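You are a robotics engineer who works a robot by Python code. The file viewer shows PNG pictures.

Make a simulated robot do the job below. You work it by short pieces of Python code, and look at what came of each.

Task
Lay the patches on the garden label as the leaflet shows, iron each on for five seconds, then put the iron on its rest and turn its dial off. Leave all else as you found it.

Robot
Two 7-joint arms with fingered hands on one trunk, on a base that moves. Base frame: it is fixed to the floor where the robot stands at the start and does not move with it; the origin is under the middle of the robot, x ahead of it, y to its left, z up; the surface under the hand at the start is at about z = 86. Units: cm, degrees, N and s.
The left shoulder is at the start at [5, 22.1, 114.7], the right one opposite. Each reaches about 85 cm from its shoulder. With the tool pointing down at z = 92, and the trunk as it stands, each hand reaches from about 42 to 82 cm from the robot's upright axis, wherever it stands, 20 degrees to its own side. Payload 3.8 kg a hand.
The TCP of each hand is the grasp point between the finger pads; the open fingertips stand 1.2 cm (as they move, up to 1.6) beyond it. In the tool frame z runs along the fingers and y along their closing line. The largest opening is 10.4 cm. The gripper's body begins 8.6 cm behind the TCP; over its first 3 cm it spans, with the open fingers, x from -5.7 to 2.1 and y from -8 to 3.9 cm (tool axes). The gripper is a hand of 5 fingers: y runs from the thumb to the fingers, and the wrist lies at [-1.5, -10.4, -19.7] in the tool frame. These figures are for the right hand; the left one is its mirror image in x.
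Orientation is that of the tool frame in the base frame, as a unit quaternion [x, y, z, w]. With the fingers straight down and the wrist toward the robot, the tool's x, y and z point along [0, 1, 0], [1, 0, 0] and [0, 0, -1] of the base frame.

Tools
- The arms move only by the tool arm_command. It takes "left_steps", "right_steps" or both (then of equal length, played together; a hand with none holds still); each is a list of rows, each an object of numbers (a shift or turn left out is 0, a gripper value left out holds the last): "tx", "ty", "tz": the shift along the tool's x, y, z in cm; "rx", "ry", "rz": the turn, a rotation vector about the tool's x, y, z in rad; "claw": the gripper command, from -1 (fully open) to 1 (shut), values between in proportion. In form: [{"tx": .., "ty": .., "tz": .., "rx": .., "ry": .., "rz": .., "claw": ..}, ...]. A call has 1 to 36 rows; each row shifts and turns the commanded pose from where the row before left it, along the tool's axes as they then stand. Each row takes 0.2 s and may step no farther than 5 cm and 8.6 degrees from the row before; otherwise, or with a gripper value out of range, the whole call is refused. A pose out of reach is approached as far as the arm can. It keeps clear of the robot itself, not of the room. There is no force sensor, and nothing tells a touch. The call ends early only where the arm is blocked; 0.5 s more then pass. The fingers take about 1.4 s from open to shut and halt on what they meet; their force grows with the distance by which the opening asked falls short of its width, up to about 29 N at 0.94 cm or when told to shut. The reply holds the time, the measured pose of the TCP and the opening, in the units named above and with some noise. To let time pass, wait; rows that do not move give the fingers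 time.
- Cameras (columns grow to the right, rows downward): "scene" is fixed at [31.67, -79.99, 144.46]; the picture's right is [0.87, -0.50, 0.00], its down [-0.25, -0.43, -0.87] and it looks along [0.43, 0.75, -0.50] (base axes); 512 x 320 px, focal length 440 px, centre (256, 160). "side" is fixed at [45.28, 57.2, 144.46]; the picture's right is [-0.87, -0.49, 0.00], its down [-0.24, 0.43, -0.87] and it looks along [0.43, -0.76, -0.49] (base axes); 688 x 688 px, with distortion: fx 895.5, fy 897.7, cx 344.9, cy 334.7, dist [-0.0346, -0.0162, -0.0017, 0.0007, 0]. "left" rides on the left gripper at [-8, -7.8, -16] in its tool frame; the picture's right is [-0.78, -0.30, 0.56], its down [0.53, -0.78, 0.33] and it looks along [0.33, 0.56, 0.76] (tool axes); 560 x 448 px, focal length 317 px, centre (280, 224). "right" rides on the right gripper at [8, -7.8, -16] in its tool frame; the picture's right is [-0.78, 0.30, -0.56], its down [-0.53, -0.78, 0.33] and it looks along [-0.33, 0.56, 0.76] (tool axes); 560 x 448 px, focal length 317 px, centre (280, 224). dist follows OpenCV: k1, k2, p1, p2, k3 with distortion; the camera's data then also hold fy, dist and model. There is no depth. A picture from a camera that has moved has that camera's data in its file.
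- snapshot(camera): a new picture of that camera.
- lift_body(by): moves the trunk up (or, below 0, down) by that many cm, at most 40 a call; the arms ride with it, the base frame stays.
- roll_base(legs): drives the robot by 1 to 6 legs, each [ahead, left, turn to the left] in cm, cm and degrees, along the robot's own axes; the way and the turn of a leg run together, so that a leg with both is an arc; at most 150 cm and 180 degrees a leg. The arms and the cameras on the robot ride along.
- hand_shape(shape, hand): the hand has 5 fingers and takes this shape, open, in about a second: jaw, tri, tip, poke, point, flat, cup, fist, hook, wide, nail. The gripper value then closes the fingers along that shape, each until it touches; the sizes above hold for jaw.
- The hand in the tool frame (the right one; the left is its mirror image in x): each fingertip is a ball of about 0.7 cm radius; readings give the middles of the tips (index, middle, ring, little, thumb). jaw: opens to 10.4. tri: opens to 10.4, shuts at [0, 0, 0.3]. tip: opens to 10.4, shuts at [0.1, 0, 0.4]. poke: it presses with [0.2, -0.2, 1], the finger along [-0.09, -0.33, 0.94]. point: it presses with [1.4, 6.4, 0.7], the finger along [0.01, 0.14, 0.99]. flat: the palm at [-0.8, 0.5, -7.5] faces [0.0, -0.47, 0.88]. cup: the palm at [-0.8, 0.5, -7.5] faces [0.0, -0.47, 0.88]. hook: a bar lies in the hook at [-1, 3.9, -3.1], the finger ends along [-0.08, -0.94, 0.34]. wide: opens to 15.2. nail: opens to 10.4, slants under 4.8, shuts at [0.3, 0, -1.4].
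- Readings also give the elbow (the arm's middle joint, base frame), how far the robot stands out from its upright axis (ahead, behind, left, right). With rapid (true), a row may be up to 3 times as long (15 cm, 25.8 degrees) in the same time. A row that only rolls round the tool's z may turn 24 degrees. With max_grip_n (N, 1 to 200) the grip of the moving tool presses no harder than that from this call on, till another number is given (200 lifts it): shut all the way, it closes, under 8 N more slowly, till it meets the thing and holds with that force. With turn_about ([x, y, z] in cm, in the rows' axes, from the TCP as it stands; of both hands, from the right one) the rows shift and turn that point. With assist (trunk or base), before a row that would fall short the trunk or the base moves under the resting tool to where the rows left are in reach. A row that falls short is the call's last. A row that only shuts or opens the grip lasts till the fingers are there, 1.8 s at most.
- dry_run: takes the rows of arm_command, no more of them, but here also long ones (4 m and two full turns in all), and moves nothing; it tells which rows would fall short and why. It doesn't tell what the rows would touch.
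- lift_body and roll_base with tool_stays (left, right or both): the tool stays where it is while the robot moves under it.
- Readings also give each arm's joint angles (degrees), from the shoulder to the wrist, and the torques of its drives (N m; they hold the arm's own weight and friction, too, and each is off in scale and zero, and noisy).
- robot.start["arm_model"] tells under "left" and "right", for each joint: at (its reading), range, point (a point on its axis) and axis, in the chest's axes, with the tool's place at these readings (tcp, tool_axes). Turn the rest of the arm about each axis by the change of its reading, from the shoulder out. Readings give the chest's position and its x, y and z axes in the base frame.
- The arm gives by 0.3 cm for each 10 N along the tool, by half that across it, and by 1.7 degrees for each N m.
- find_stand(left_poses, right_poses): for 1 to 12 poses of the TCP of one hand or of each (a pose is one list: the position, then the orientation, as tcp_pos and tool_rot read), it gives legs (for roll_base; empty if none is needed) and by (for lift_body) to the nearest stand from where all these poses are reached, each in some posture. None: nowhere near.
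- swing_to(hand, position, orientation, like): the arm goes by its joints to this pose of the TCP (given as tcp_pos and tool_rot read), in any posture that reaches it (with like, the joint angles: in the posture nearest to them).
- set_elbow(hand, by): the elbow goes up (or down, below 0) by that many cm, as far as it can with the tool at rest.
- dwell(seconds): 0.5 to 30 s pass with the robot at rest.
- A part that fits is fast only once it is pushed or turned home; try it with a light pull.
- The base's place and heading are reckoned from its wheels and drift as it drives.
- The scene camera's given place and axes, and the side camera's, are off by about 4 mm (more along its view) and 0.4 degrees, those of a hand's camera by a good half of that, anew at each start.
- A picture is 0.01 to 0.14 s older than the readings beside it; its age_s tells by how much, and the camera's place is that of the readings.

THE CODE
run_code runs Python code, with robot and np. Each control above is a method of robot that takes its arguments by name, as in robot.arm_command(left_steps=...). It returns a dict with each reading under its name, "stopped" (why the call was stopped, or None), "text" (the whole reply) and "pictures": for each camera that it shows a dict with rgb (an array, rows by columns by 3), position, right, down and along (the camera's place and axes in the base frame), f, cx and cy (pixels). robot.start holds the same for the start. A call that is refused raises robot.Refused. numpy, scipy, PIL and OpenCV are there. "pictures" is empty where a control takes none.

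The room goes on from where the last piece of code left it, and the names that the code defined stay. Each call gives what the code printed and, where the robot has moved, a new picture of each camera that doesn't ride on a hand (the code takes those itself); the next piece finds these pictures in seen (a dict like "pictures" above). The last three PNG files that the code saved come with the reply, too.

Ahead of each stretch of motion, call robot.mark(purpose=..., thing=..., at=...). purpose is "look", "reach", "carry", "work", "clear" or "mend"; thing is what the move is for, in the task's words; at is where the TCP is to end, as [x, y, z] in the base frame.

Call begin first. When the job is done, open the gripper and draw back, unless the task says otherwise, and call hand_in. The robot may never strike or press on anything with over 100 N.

Request:
begin()

```text
The code runs in /workdir/runs/start0.
clock: 0.0
left_tcp_pos: [53.28, 12.49, 110.21]
left_tool_rot: [0.707, 0.707, 0.0, 0.0]
left_finger_gap: 10.38
left_shape: jaw
left_fingertips: [[-0.65, 5.8, 0.22], [1.12, 5.94, 0.48], [2.8, 6.03, 0.05], [4.31, 5.72, -1.98], [-0.01, -5.92, 0.2]]
left_joint angles: [77.5, 29.5, -38.5, 107.6, 45.4, -112.1, 45.8]
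left_joint torques: [17.52, 2.41, 6.67, 2.46, -0.79, 0.53, -0.05]
left_elbow: [30.28, 34.72, 107.19]
right_tcp_pos: [46.31, -37.6, 103.67]
right_tool_rot: [0.707, 0.707, 0.0, 0.0]
right_finger_gap: 10.38
right_shape: jaw
right_fingertips: [[0.58, 5.8, 0.27], [-1.1, 5.88, 0.36], [-2.77, 5.85, 0.02], [-4.26, 5.7, -1.93], [-0.06, -5.95, 0.19]]
right_joint angles: [27.9, 108.5, -13.1, 120.0, 91.1, -54.6, 30.4]
right_joint torques: [7.68, 9.03, 7.49, -2.53, -0.39, 0.68, -0.06]
right_elbow: [4.68, -50.13, 123.51]
trunk travel left (down, up): [-22.5, 23.1]
robot x, y, heading: [0.05, -0.12, -0.2]
stands out: [60.9, 31.6, 42.5, 57.4]
chest position: [1.06, -0.03, 115.14]
chest axes: [[0.99, 0.0, -0.1411], [0.0, 1.0, 0.0001], [0.1411, -0.0001, 0.99]]
at 0 s; pictures: scene, side
```

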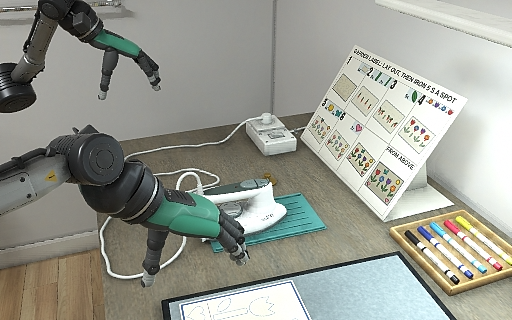

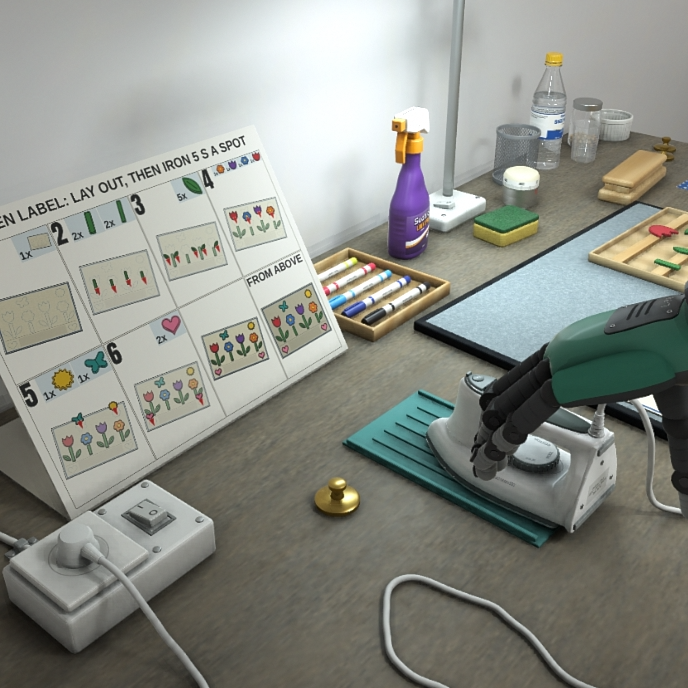

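```python
from PIL import Image
import json
print(robot.start.keys())
print(robot.start['text'] if 'text' in robot.start else '')
print(robot.start['arm_model'])
P={}
for c in ['scene','side','left','right']:
    r=robot.snapshot(camera=c)
    P[c]=r['pictures'][c]
    print(c,{k:v for k,v in P[c].items() if k!='rgb'})
    Image.fromarray(P[c]['rgb']).save(f'{c}0.png')
Image.fromarray(P['left']['rgb']).resize((1120,896),Image.LANCZOS).save('l.png')
Image.fromarray(P['right']['rgb']).resize((1120,896),Image.LANCZOS).save('r.png')
Image.fromarray(P['scene']['rgb']).resize((1536,960),Image.LANCZOS).save('s.png')
```

```text
dict_keys(['stopped', 'text', 'clock', 'left_tcp_pos', 'left_tool_rot', 'left_finger_gap', 'left_shape', 'left_fingertips', 'left_joint angles', 'left_joint torques', 'left_elbow', 'right_tcp_pos', 'right_tool_rot', 'right_finger_gap', 'right_shape', 'right_fingertips', 'right_joint angles', 'right_joint torques', 'right_elbow', 'trunk travel left (down, up)', 'robot x, y, heading', 'stands out', 'chest position', 'chest axes', 'pictures', 'arm_model'])
clock: 0.0
left_tcp_pos: [53.28, 12.49, 110.21]
left_tool_rot: [0.707, 0.707, 0.0, 0.0]
left_finger_gap: 10.38
left_shape: jaw
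left_fingertips: [[-0.65, 5.8, 0.22], [1.12, 5.94, 0.48], [2.8, 6.03, 0.05], [4.31, 5.72, -1.98], [-0.01, -5.92, 0.2]]
left_joint angles: [77.5, 29.5, -38.5, 107.6, 45.4, -112.1, 45.8]
left_joint torques: [17.52, 2.41, 6.67, 2.46, -0.79, 0.53, -0.05]
left_elbow: [30.28, 34.72, 107.19]
right_tcp_pos: [46.31, -37.6, 103.67]
right_tool_rot: [0.707, 0.707, 0.0, 0.0]
right_finger_gap: 10.38
right_shape: jaw
right_fingertips: [[0.58, 5.8, 0.27], [-1.1, 5.88, 0.36], [-2.77, 5.85, 0.02], [-4.26, 5.7, -1.93], [-0.06, -5.95, 0.19]]
right_joint angles: [27.9, 108.5, -13.1, 120.0, 91.1, -54.6, 30.4]
right_joint torques: [7.68, 9.03, 7.49, -2.53, -0.39, 0.68, -0.06]
right_elbow: [4.68, -50.13, 123.51]
trunk travel left (down, up): [-22.5, 23.1]
robot x, y, heading: [0.05, -0.12, -0.2]
stands out: [60.9, 31.6, 42.5, 57.4]
chest position: [1.06, -0.03, 115.14]
chest axes: [[0.99, 0.0, -0.1411], [0.0, 1.0, 0.0001], [0.1411, -0.0001, 0.99]]
{'left': {'at': [77.53, 29.54, -38.46, 107.58, 45.36, -112.05, 45.82], 'range': [[-66.0, 170.0], [-23.0, 147.0], [-147.0, 147.0], [2.0, 144.0], [-164.0, 164.0], [-115.0, 115.0], [-172.0, 172.0]], 'point': [[3.97, 15.22, 0.02], [3.97, 22.12, 0.02], [11.41, 26.44, -1.62], [30.16, 34.92, -3.39], [34.97, 28.85, 4.29], [39.2, 14.02, 20.4], [43.1, 14.02, 16.52]], 'axis': [[0.0, -1.0, 0.0001], [0.2157, 0.0001, 0.9765], [-0.8495, -0.4931, 0.1876], [0.2429, -0.6813, -0.6905], [-0.1899, 0.6647, -0.7226], [-0.5061, -0.6969, -0.5081], [-0.7085, 0.0, 0.7058]], 'slides': [False, False, False, False, False, False, False], 'tcp': [52.33, 12.52, 2.35], 'tool_axes': [[0.0, 1.0, -0.0001], [0.99, 0.0, 0.1411], [0.1411, -0.0001, -0.99]]}, 'right': {'at': [27.86, 108.54, -13.1, 120.03, 91.09, -54.59, 30.39], 'range': [[-66.0, 170.0], [-23.0, 147.0], [-147.0, 147.0], [2.0,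 144.0], [-164.0, 164.0], [-115.0, 115.0], [-172.0, 172.0]], 'point': [[3.97, -15.2, 0.02], [3.97, -22.1, 0.02], [2.67, -30.41, 2.49], [2.47, -50.0, 9.02], [13.03, -48.21, 11.06], [33.26, -39.02, 13.05], [37.15, -39.02, 9.17]], 'axis': [[0.0, -1.0, 0.0001], [-0.884, 0.0, -0.4676], [-0.1486, -0.9481, 0.2811], [-0.2313, 0.3097, 0.9223], [0.9068, 0.4121, 0.0891], [0.3568, -0.8626, 0.3586], [0.7085, -0.0003, -0.7057]], 'slides': [False, False, False, False, False, False, False], 'tcp': [46.38, -37.53, -5.0], 'tool_axes': [[0.0002, 1.0, -0.0002], [0.99, -0.0002, 0.1411], [0.1411, -0.0003, -0.99]]}}
scene {'position': array([ 31.67, -79.99, 144.46]), 'right': array([ 0.8684, -0.4959,  0.    ]), 'down': array([-0.2464, -0.4315, -0.8678]), 'along': array([ 0.4304,  0.7536, -0.4969]), 'f': 439.6, 'cx': 256.0, 'cy': 160.0, 'age_s': 0.102}
side {'position': array([ 45.28,  57.2 , 144.46]), 'right': array([-0.8711, -0.4912,  0.    ]), 'down': array([-0.2422,  0.4295, -0.87  ]), 'along': array([ 0.4273, -0.7578, -0.4931]), 'f': 895.5, 'cx': 344.9, 'cy': 334.7, 'fy': 897.7, 'dist': array([-0.0346, -0.0162, -0.0017,  0.0007,  0.    ]), 'model': 'radial', 'age_s': 0.087}
left {'position': array([ 45.47,   4.36, 126.13]), 'right': array([-0.2981, -0.7756, -0.5564]), 'down': array([-0.7751,  0.5369, -0.3329]), 'along': array([ 0.557 ,  0.332 , -0.7613]), 'f': 316.9, 'cx': 280.0, 'cy': 224.0, 'age_s': 0.078}
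right {'position': array([ 38.38, -29.44, 119.61]), 'right': array([ 0.2939, -0.7763,  0.5577]), 'down': array([-0.7778, -0.5334, -0.3324]), 'along': array([ 0.5556, -0.3361, -0.7606]), 'f': 316.9, 'cx': 280.0, 'cy': 224.0, 'age_s': 0.087}
at 0 s; pictures: l.png, r.png, s.png
```

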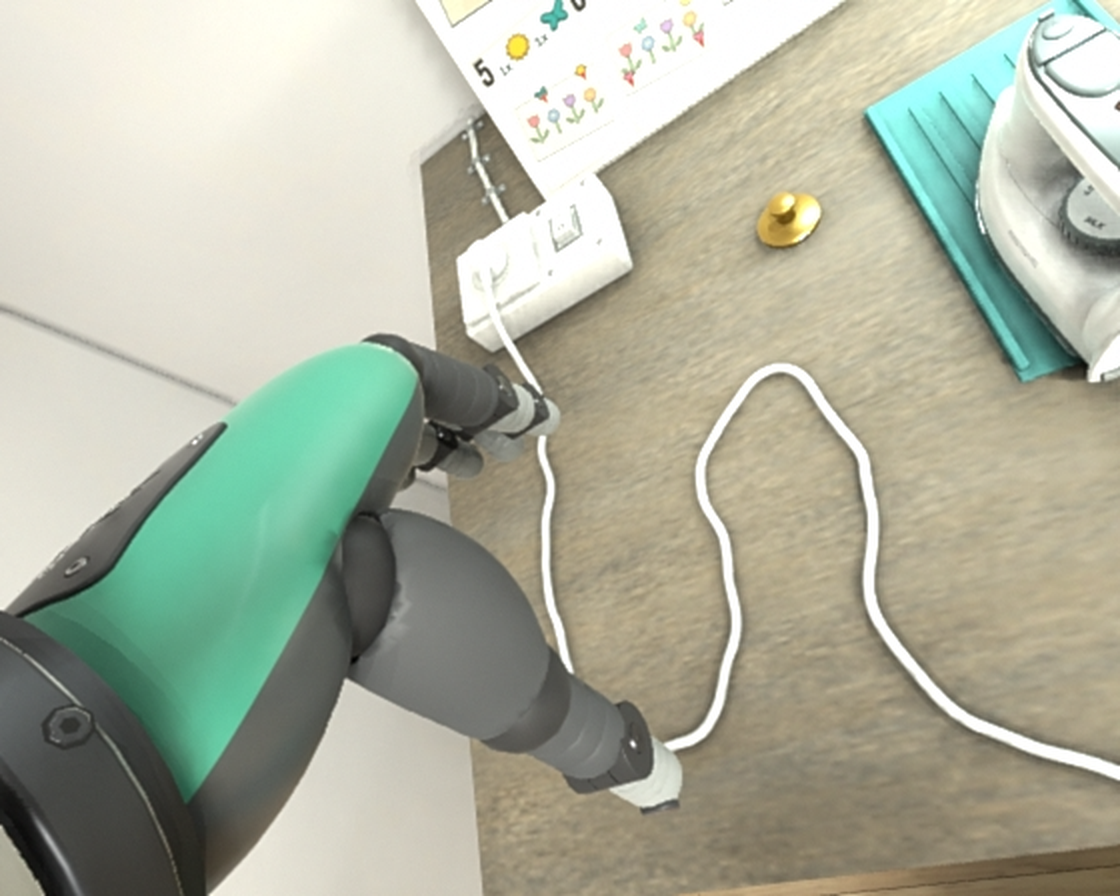

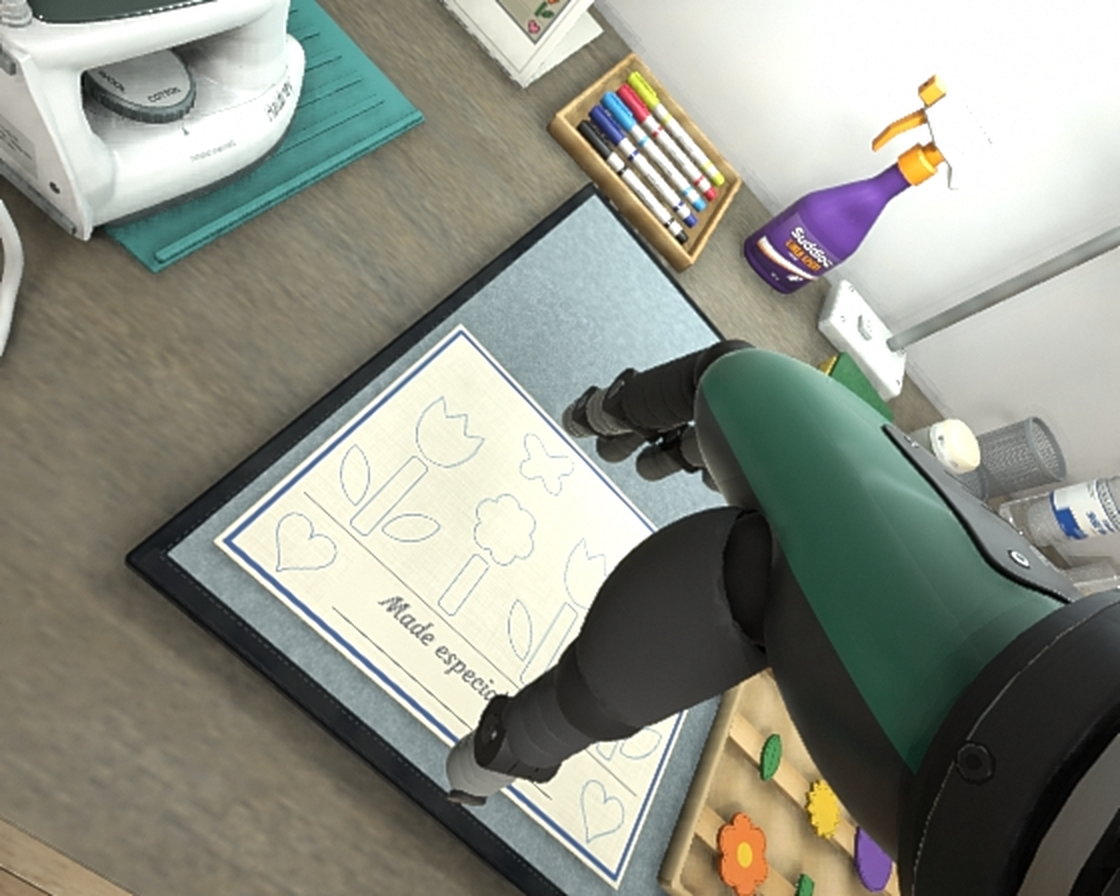

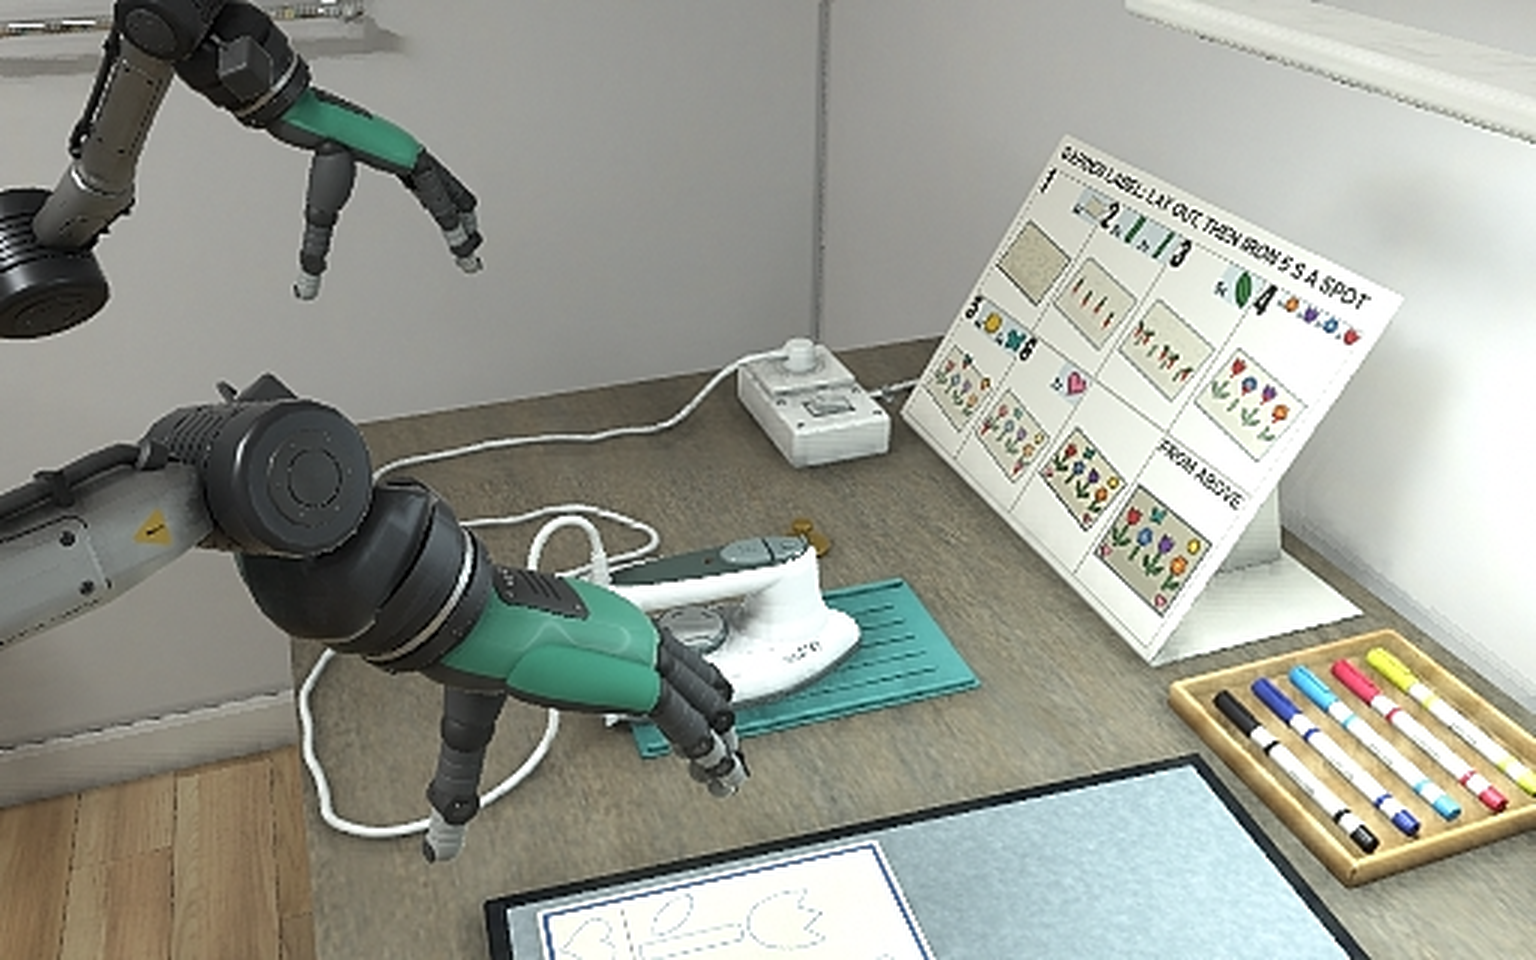

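```python
import cv2
def snap(c,n=1):
    ims=[]
    for i in range(n):
        p=robot.snapshot(camera=c)['pictures'][c]
        ims.append(p['rgb'].astype(np.float32))
    p=dict(p); p['rgb']=np.clip(np.mean(ims,0)+0.5,0,255).astype(np.uint8)
    return p
def ray(p,u,v):
    if 'dist' in p:
        K=np.array([[p['f'],0,p['cx']],[0,p['fy'],p['cy']],[0,0,1]])
        x,y=cv2.undistortPoints(np.array([[[u,v]]],float),K,np.array(p['dist']))[0,0]
    else:
        x=(u-p['cx'])/p['f']; y=(v-p['cy'])/p['f']
    d=x*np.array(p['right'])+y*np.array(p['down'])+np.array(p['along'])
    return d/np.linalg.norm(d)
def hit(p,u,v,z):
    d=ray(p,u,v); o=np.array(p['position']); return o+d*(z-o[2])/d[2]
def proj(p,X):
    X=np.asarray(X,float); d=X-np.array(p['position'])
    zc=d@np.array(p['along']); x=d@np.array(p['right'])/zc; y=d@np.array(p['down'])/zc
    if 'dist' in p:
        k1,k2,p1,p2,k3=p['dist']; r2=x*x+y*y; s=1+k1*r2+k2*r2*r2+k3*r2**3
        x,y=x*s+2*p1*x*y+p2*(r2+2*x*x), y*s+p1*(r2+2*y*y)+2*p2*x*y
        return np.stack([p['f']*x+p['cx'],p['fy']*y+p['cy']],-1)
    return np.stack([p['f']*x+p['cx'],p['f']*y+p['cy']],-1)
def tri(obs):
    A=np.zeros((3,3));b=np.zeros(3)
    for p,u,v in obs:
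        d=ray(p,u,v);M=np.eye(3)-np.outer(d,d);A+=M;b+=M@np.array(p['position'])
    X=np.linalg.solve(A,b)
    return X,[np.round(proj(p,X)-[u,v],1) for p,u,v in obs]
def crop(p,box,s,name):
    im=Image.fromarray(p['rgb'] if isinstance(p,dict) else p).crop(box); im=im.resize((int(im.width*s),int(im.height*s)),Image.BICUBIC); im.save(name)
S0=snap('side',6); C0=snap('scene',6); R0=snap('right',4); L0=snap('left',4)
crop(S0,(0,110,360,520),3.2,'a.png')
crop(C0,(295,35,475,230),6,'b.png')
crop(S0,(330,340,688,560),4,'c.png')
```

```text
at 0 s; pictures: a.png, b.png, c.png
```

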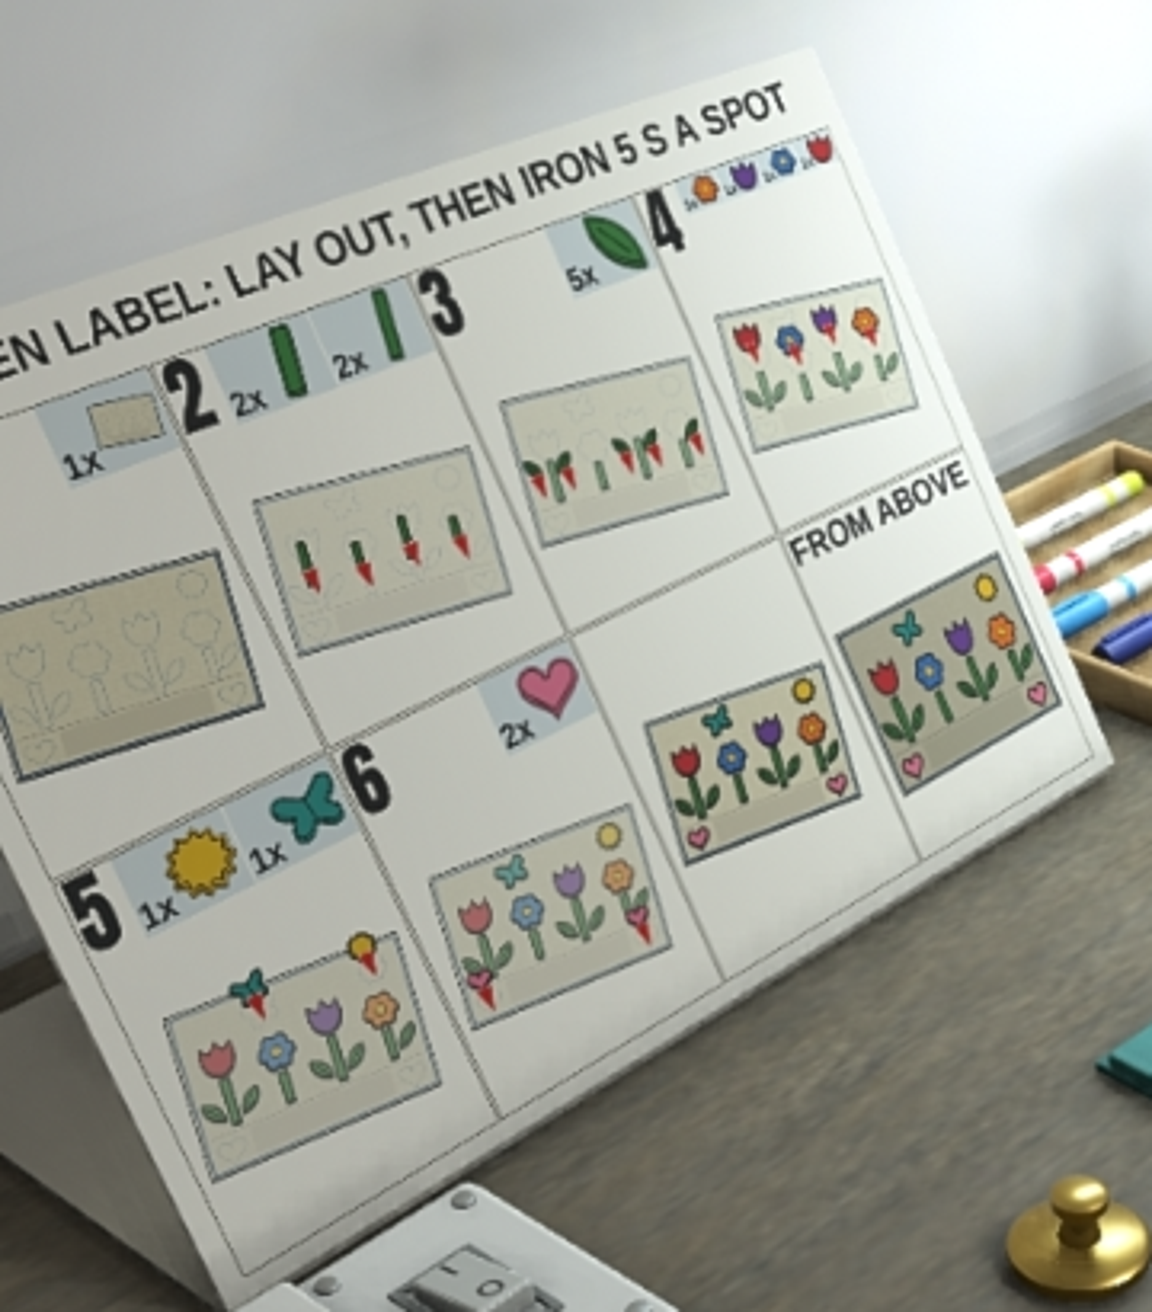

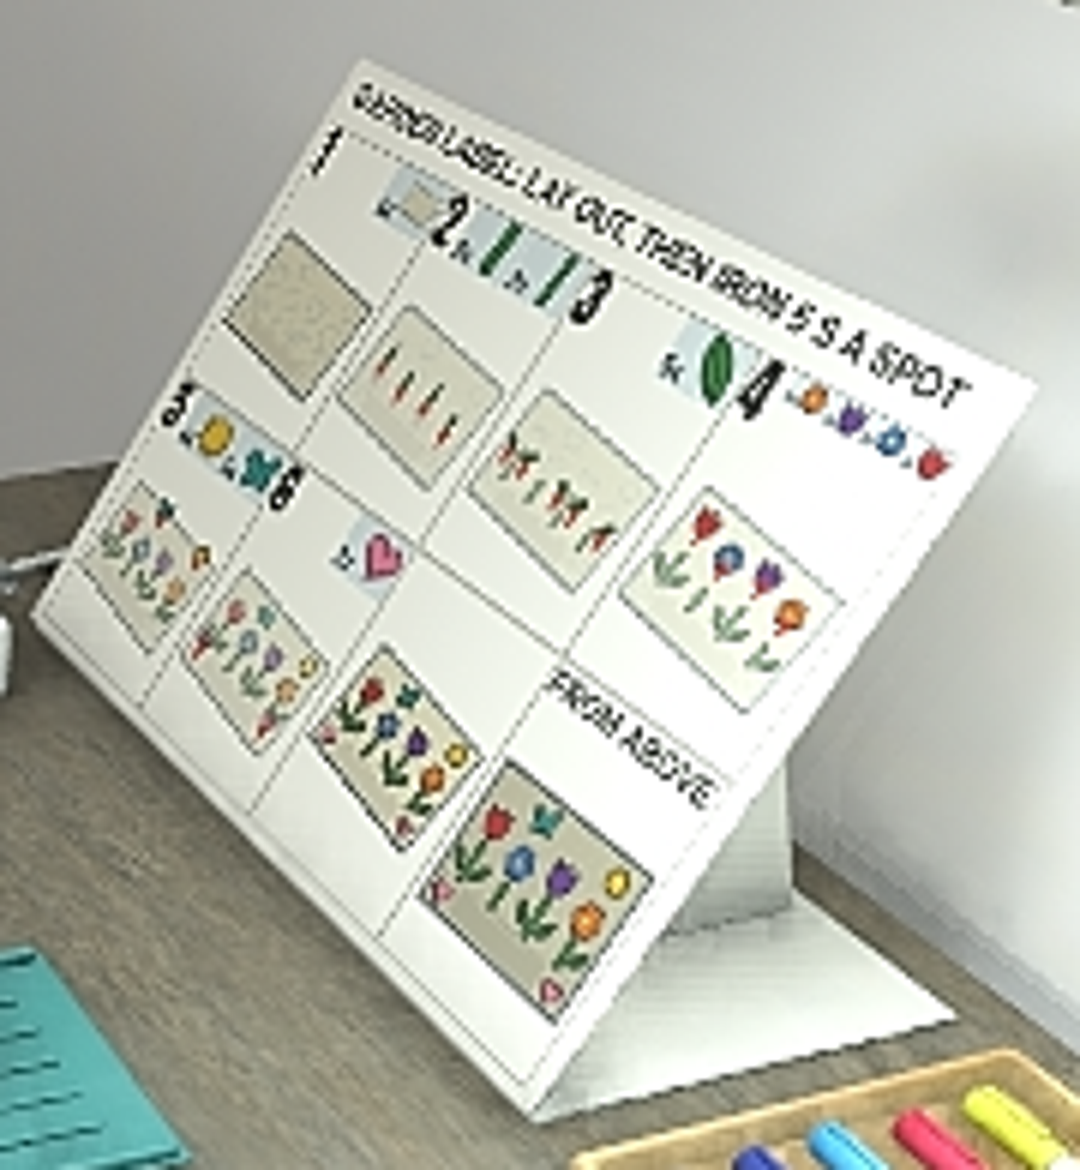

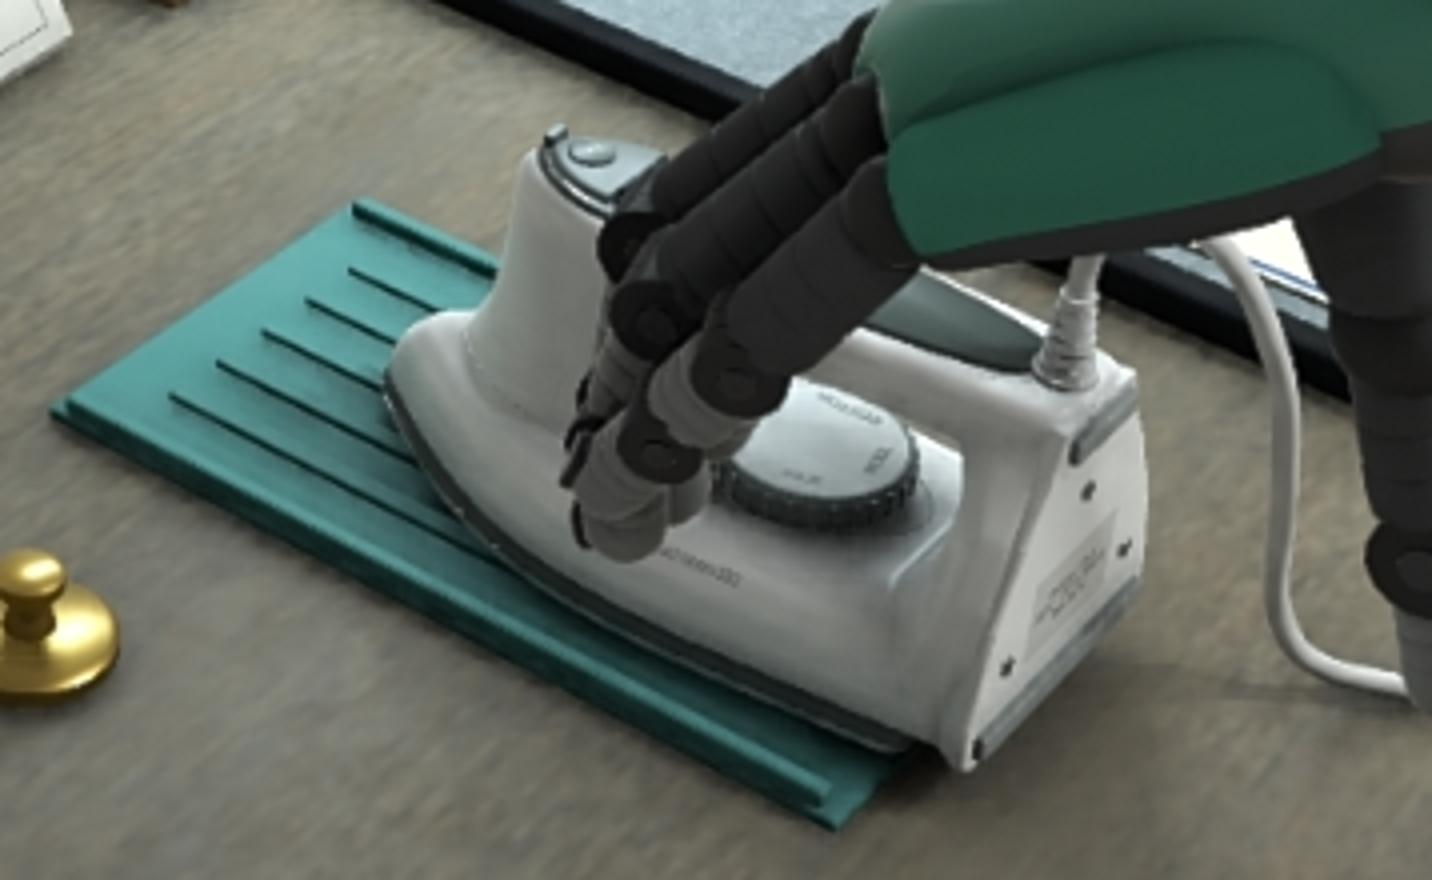

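```python
crop(R0,(0,0,180,150),6,'a.png')
crop(S0,(0,470,230,670),5,'b.png')
crop(S0,(540,130,688,320),6,'c.png')
```

```text
at 0 s; pictures: a.png, b.png, c.png
```

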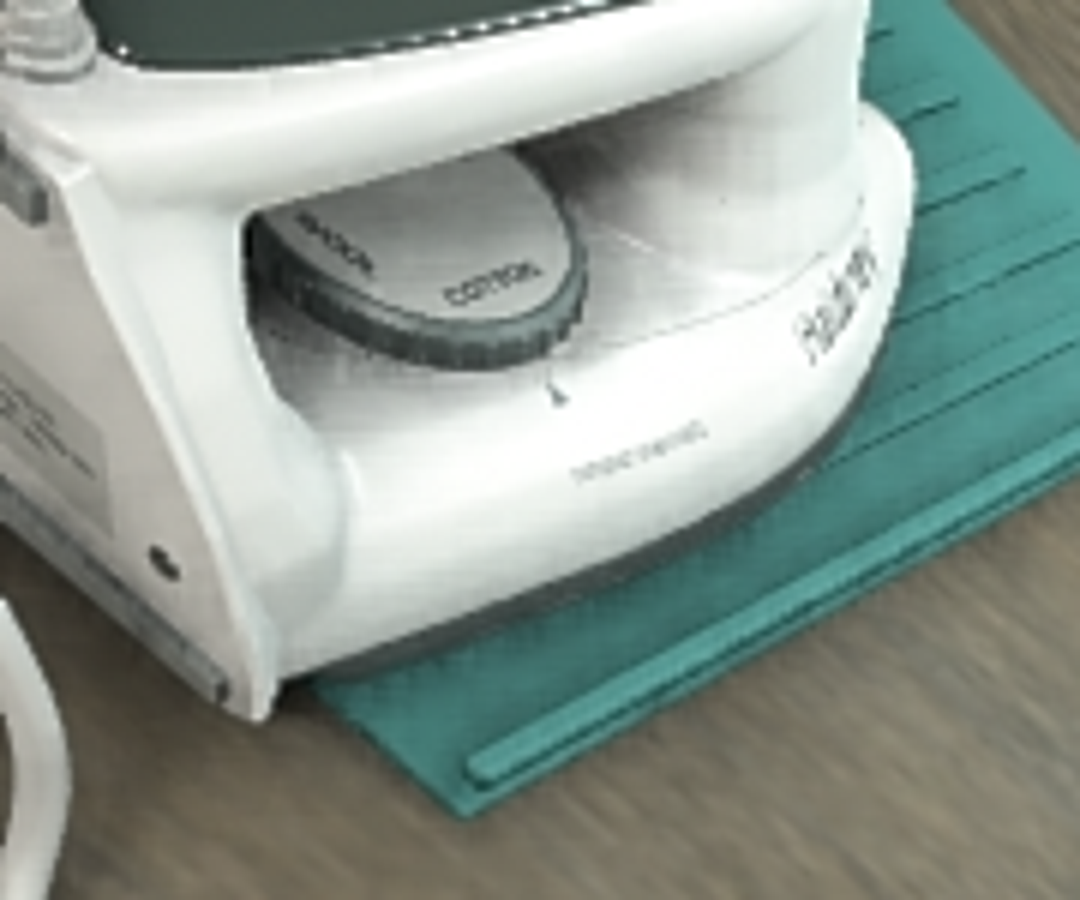

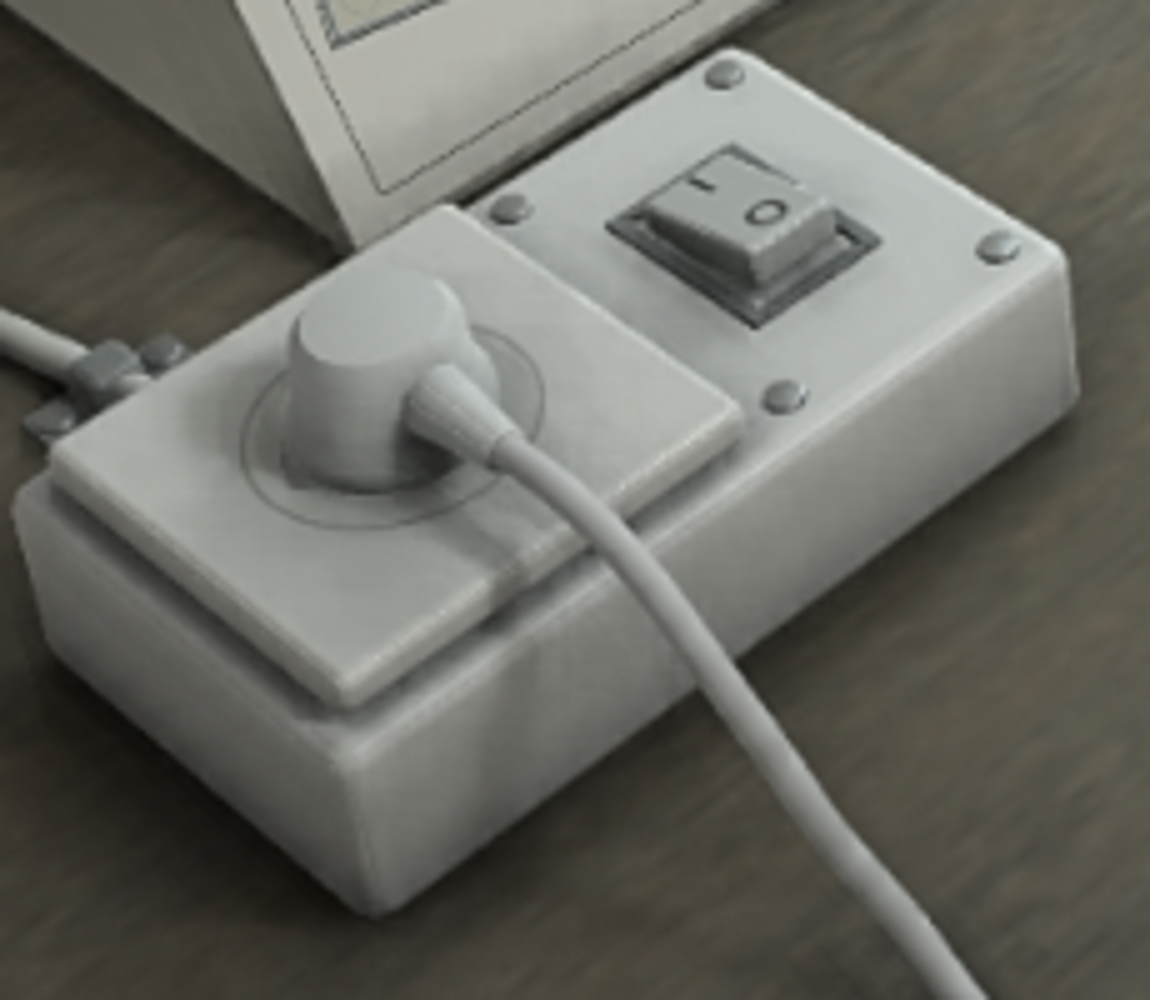

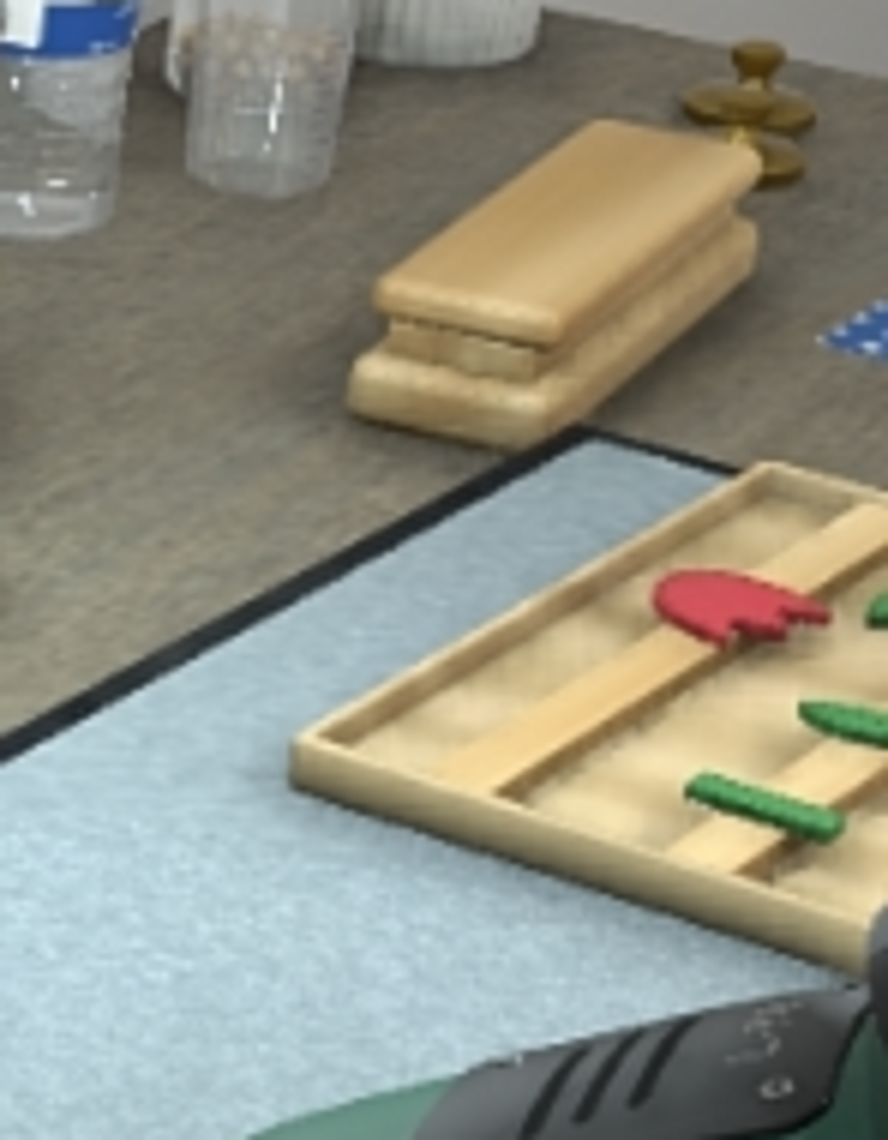

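```python
np.set_printoptions(precision=2,suppress=True,linewidth=160)
print('rest far right corner',tri([(S0,330+357/4,340+203/4),(C0,980/3,686/3),(R0,424/2,118/2)]))
print('rest far left',tri([(S0,330+50/4,340+413/4),(C0,902/3,580/3),(L0,866/2,110/2)]))
print('rest near left',tri([(S0,330+836/4,340+828/4),(L0,1022/2,381/2)]))
print('mat far left',tri([(S0,415,322),(C0,1198/3,755/3),(R0,591/2,183/2)]))
print('mat near left',tri([(C0,486/3,902/3),(R0,126/2,558/2)]))
print('label far left',tri([(C0,880/3,842/3),(R0,461/2,325/2)]))
print('label near left',tri([(C0,537/3,909/3),(R0,214/2,542/2)]))
def ortho(p,x0,x1,y0,y1,z,s=30,grid=None):
    # rows: x from x1 (top) to x0 ; cols: y from y1 (left) to y0
    H=int(round((x1-x0)*s));W=int(round((y1-y0)*s))
    xs=x1-np.arange(H)/s; ys=y1-np.arange(W)/s
    X=np.stack(np.broadcast_arrays(xs[:,None],ys[None,:],z),-1)
    uv=proj(p,X).astype(np.float32)
    im=cv2.remap(p['rgb'],uv[...,0],uv[...,1],cv2.INTER_CUBIC)
    if grid:
        im=im.copy()
        for x in np.arange(np.ceil(x0/grid)*grid,x1,grid):
            r=int(round((x1-x)*s)); cv2.line(im,(0,r),(12,r),(255,0,0),1); cv2.putText(im,f'{x:g}',(14,r+4),0,0.45,(255,0,0),1)
            for y in np.arange(np.ceil(y0/grid)*grid,y1,grid):
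                c=int(round((y1-y)*s)); cv2.drawMarker(im,(c,r),(255,0,0),cv2.MARKER_CROSS,5,1)
        for y in np.arange(np.ceil(y0/grid)*grid,y1,grid):
            c=int(round((y1-y)*s)); cv2.line(im,(c,0),(c,12),(255,0,0),1); cv2.putText(im,f'{y:g}',(c-12,26),0,0.45,(255,0,0),1)
    return im
def save(im,n): Image.fromarray(im).save(n)
save(ortho(R0,30,95,-90,0,86.8,14,5),'a.png')
save(ortho(S0,30,105,-110,30,86.8,9,5),'b.png')
```

```text
rest far right corner (array([ 80.82, -24.28,  86.39]), [array([2.5, 2.8]), array([ 1.3, -0.6]), array([ 0.3, -1.3])])
rest far left (array([ 83.64, -10.79,  86.59]), [array([2.2, 1.7]), array([ 1.4, -1.2]), array([-0. ,  1.1])])
rest near left (array([60.16, -5.75, 86.69]), [array([-0., -0.]), array([0., 0.])])
mat far left (array([ 87.81, -37.68,  87.22]), [array([2.2, 3.2]), array([ 1.1, -0.2]), array([ 1., -2.])])
mat near left (array([ 44.11, -26.66,  87.24]), [array([ 1. , -0.5]), array([-1.5,  1.9])])
label far left (array([ 65.51, -34.01,  87.46]), [array([-0.,  0.]), array([ 0. , -0.1])])
label near left (array([ 46.18, -29.2 ,  87.96]), [array([ 0.8, -0.5]), array([-0.9,  1.4])])
at 0 s; pictures: a.png, b.png
```

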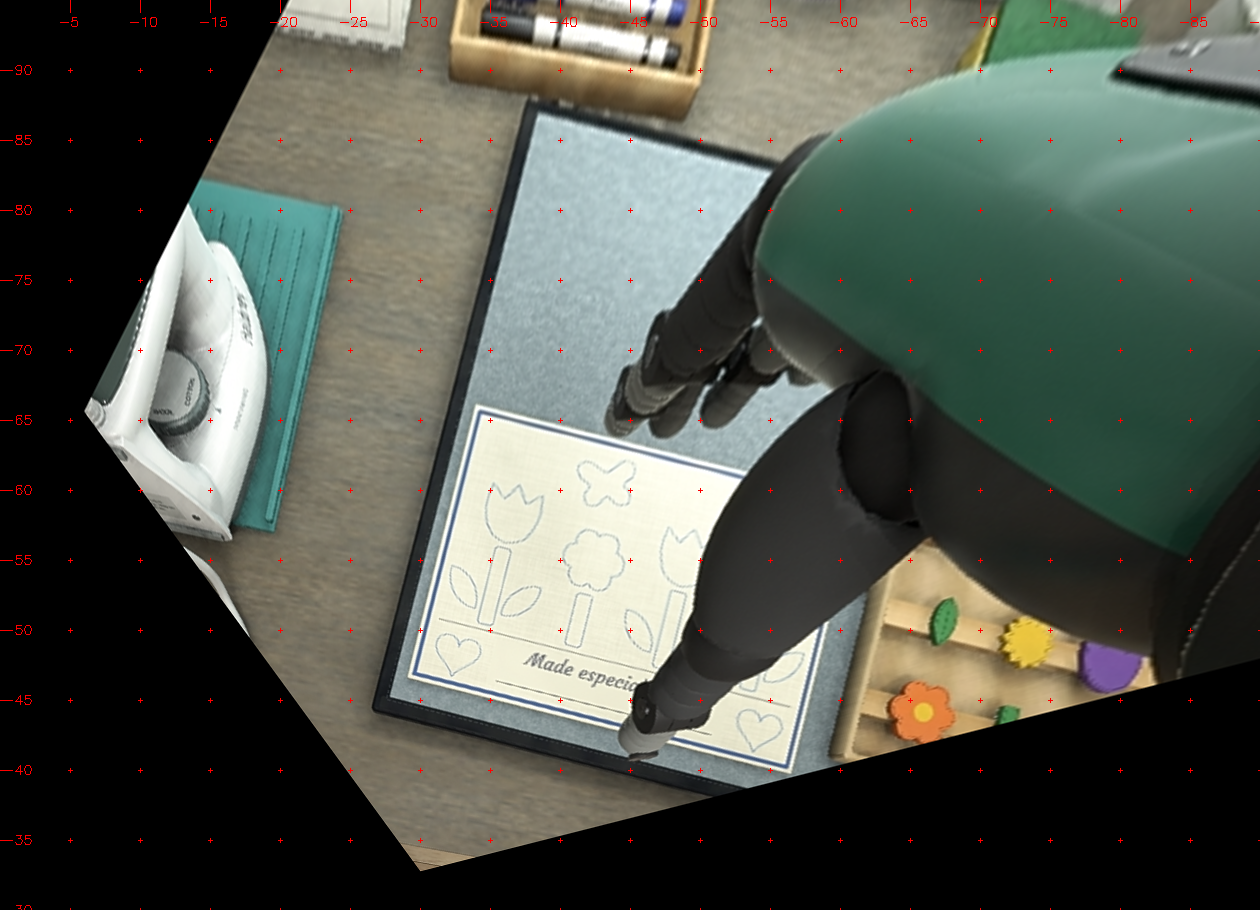

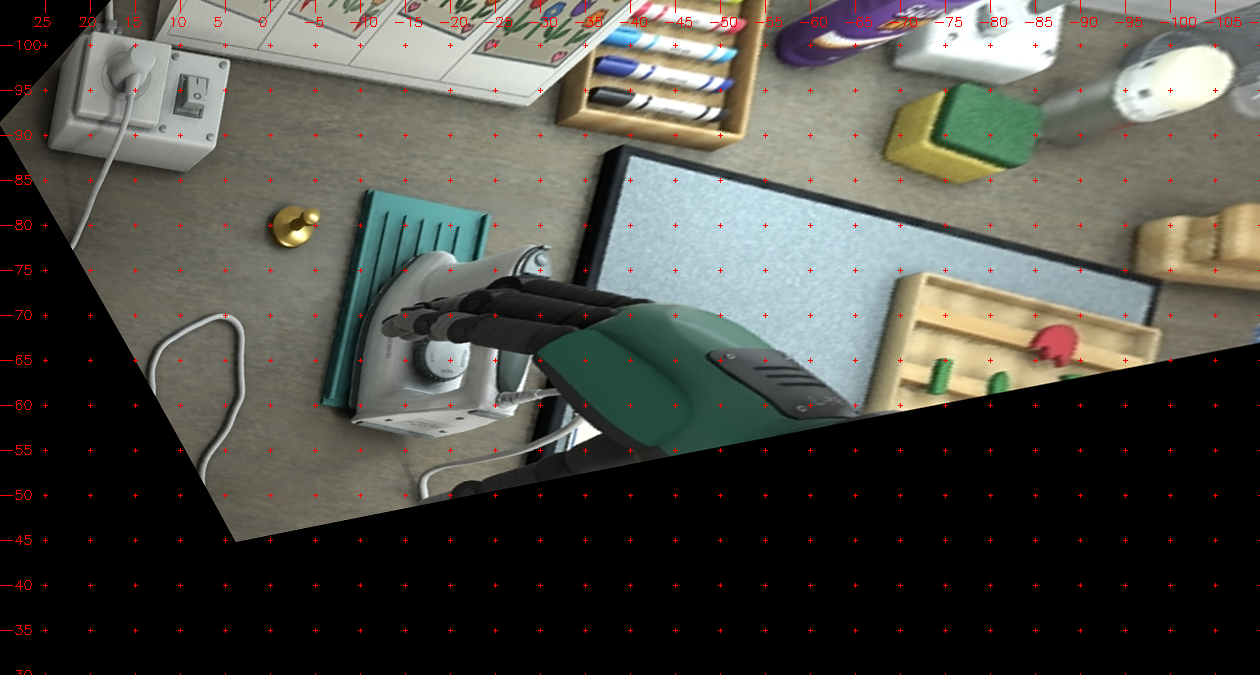

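```python
from scipy.spatial.transform import Rotation as Rot
from scipy.optimize import least_squares
print('table edge',hit(L0,720/2,895/2,86),hit(L0,1119/2,846/2,86),hit(R0,0,820/2,86),hit(R0,130/2,895/2,86),hit(C0,292/3,650/3,86),hit(C0,318/3,958/3,86))
AM=robot.start['arm_model']
def fk_chest(hand,q,full=False):
    m=AM[hand]; R=np.eye(3); t=np.zeros(3); pts=[];axs=[]
    for i in range(7):
        a=np.array(m['axis'][i]);a=a/np.linalg.norm(a); p=np.array(m['point'][i])
        pts.append(R@p+t);axs.append(R@a)
        th=np.radians(q[i]-m['at'][i]);K=np.array([[0,-a[2],a[1]],[a[2],0,-a[0]],[-a[1],a[0],0]])
        Ri=np.eye(3)+np.sin(th)*K+(1-np.cos(th))*K@K
        t=R@(p-Ri@p)+t; R=R@Ri
    T=R@np.array(m['tcp'])+t; RR=R@np.array(m['tool_axes']).T
    return (T,RR,np.array(pts),np.array(axs)) if full else (T,RR)
CH_P=np.array(robot.start['chest position']);CH_R=np.array(robot.start['chest axes']).T
def Rz(d): return Rot.from_euler('z',d,degrees=True).as_matrix()
R_STD=np.array([[0,1,0],[1,0,0],[0,0,-1.]]).T
def Rdown(yaw): return Rz(yaw)@R_STD
def ik_local(hand,p,R,q0,dz=0,margin=4,iters=60):
    # p,R in the robot's own frame
    pc=CH_R.T@(np.array(p)-CH_P-[0,0,dz]);Rc=CH_R.T@R
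    rg=np.array(AM[hand]['range']);lo=rg[:,0]+margin;hi=rg[:,1]-margin;q=np.clip(np.array(q0,float),lo,hi)
    for it in range(iters):
        T,RR,pts,axs=fk_chest(hand,q,True)
        e=np.r_[pc-T,20*Rot.from_matrix(Rc@RR.T).as_rotvec()]
        if np.linalg.norm(e)<0.02: break
        J=np.r_[np.cross(axs,T-pts).T,20*axs.T]
        free=np.ones(7,bool)
        for k in range(3):
            Jf=J*free; dq=np.degrees(Jf.T@np.linalg.solve(Jf@Jf.T+1.0*np.eye(6),e))
            bad=((q<=lo+1e-6)&(dq<0))|((q>=hi-1e-6)&(dq>0))
            if not bad.any(): break
            free&=~bad
        dq*=min(1,20/max(abs(dq).max(),1e-9)); q=np.clip(q+dq,lo,hi)
    return q,np.linalg.norm(e)
q0=AM['right']['at']
for yaw in [-45,0,45,90,135]:
    print('yaw',yaw)
    for u in [45,52,60,70,80]:
        print(u,''.join(' O' if ik_local('right',[u,v,88.5],Rdown(yaw),q0)[1]<0.1 else ' .' for v in range(30,-61,-10)))
```

```text
table edge [43.18 22.54 86.  ] [40.18  3.95 86.  ] [ 34.65 -28.59  86.  ] [ 33.67 -33.98  86.  ] [39.85  4.23 86.  ] [ 34.9  -24.77  86.  ]
yaw -45
45  . . . . . O O O O O
52  . . . . . O O O O O
60  . . . . . . O O O O
70  . . . . . . . . . .
80  . . . . . . . . . .
yaw 0
45  . . . . O O O O O O
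52  . . . . O O O O O O
60  . . . . . O O O O O
70  . . . . . . . . . .
80  . . . . . . . . . .
yaw 45
45  . . . . O O O O O O
52  . . . . O O O O O O
60  . . . . . O O O O .
70  . . . . . . . . . .
80  . . . . . . . . . .
yaw 90
45  . . . . O O O O O .
52  . . . . O O O O O .
60  . . . . . . . . . .
70  . . . . . . . . . .
80  . . . . . . . . . .
yaw 135
45  . . . O O O O O O .
52  . . . . O O O O . .
60  . . . . . . . . . .
70  . . . . . . . . . .
80  . . . . . . . . . .
at 0 s; pictures: none, as the robot has not moved
```

```python
print(fk_chest('right',q0))
for u in [60,65,70,75,80]:
    print(u,ik_local('right',[u,-27,92],Rdown(0),q0,iters=300))
def quat(R): return list(map(float,Rot.from_matrix(R).as_quat()))
for u in [65,70,75,80]:
    r=robot.find_stand(right_poses=[[u,-27,92]+quat(Rdown(0))]); print(r['text'])
```

```text
(array([ 46.38, -37.53,  -5.  ]), array([[ 0.  ,  0.99,  0.14],
       [ 1.  , -0.  , -0.  ],
       [-0.  ,  0.14, -0.99]]))
60 (array([-41.02, 136.28,  29.02,  98.32,  81.92, -32.02,  57.45]), np.float64(0.00025317443587912446))
65 (array([-49.01, 142.06,  33.78,  84.13,  93.44, -31.25,  46.  ]), np.float64(0.001368763120026175))
70 (array([-62.  , 143.  ,  49.5 ,  69.03,  94.42, -37.15,  35.31]), np.float64(0.4318399661114228))
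75 (array([-62.  , 143.  ,  47.85,  67.21,  94.16, -30.2 ,  35.59]), np.float64(4.133710663896275))
80 (array([-62.  , 143.  ,  46.69,  65.86,  92.34, -24.61,  37.44]), np.float64(8.028636115941437))
legs: []
by: 0.0
legs: [[7.5, 0.0, 0.0]]
by: 0.0
legs: [[7.5, 0.0, 0.0]]
by: -10.0
legs: [[15.0, 0.0, 0.0]]
by: 0.0
at 0 s; pictures: scene, side
```

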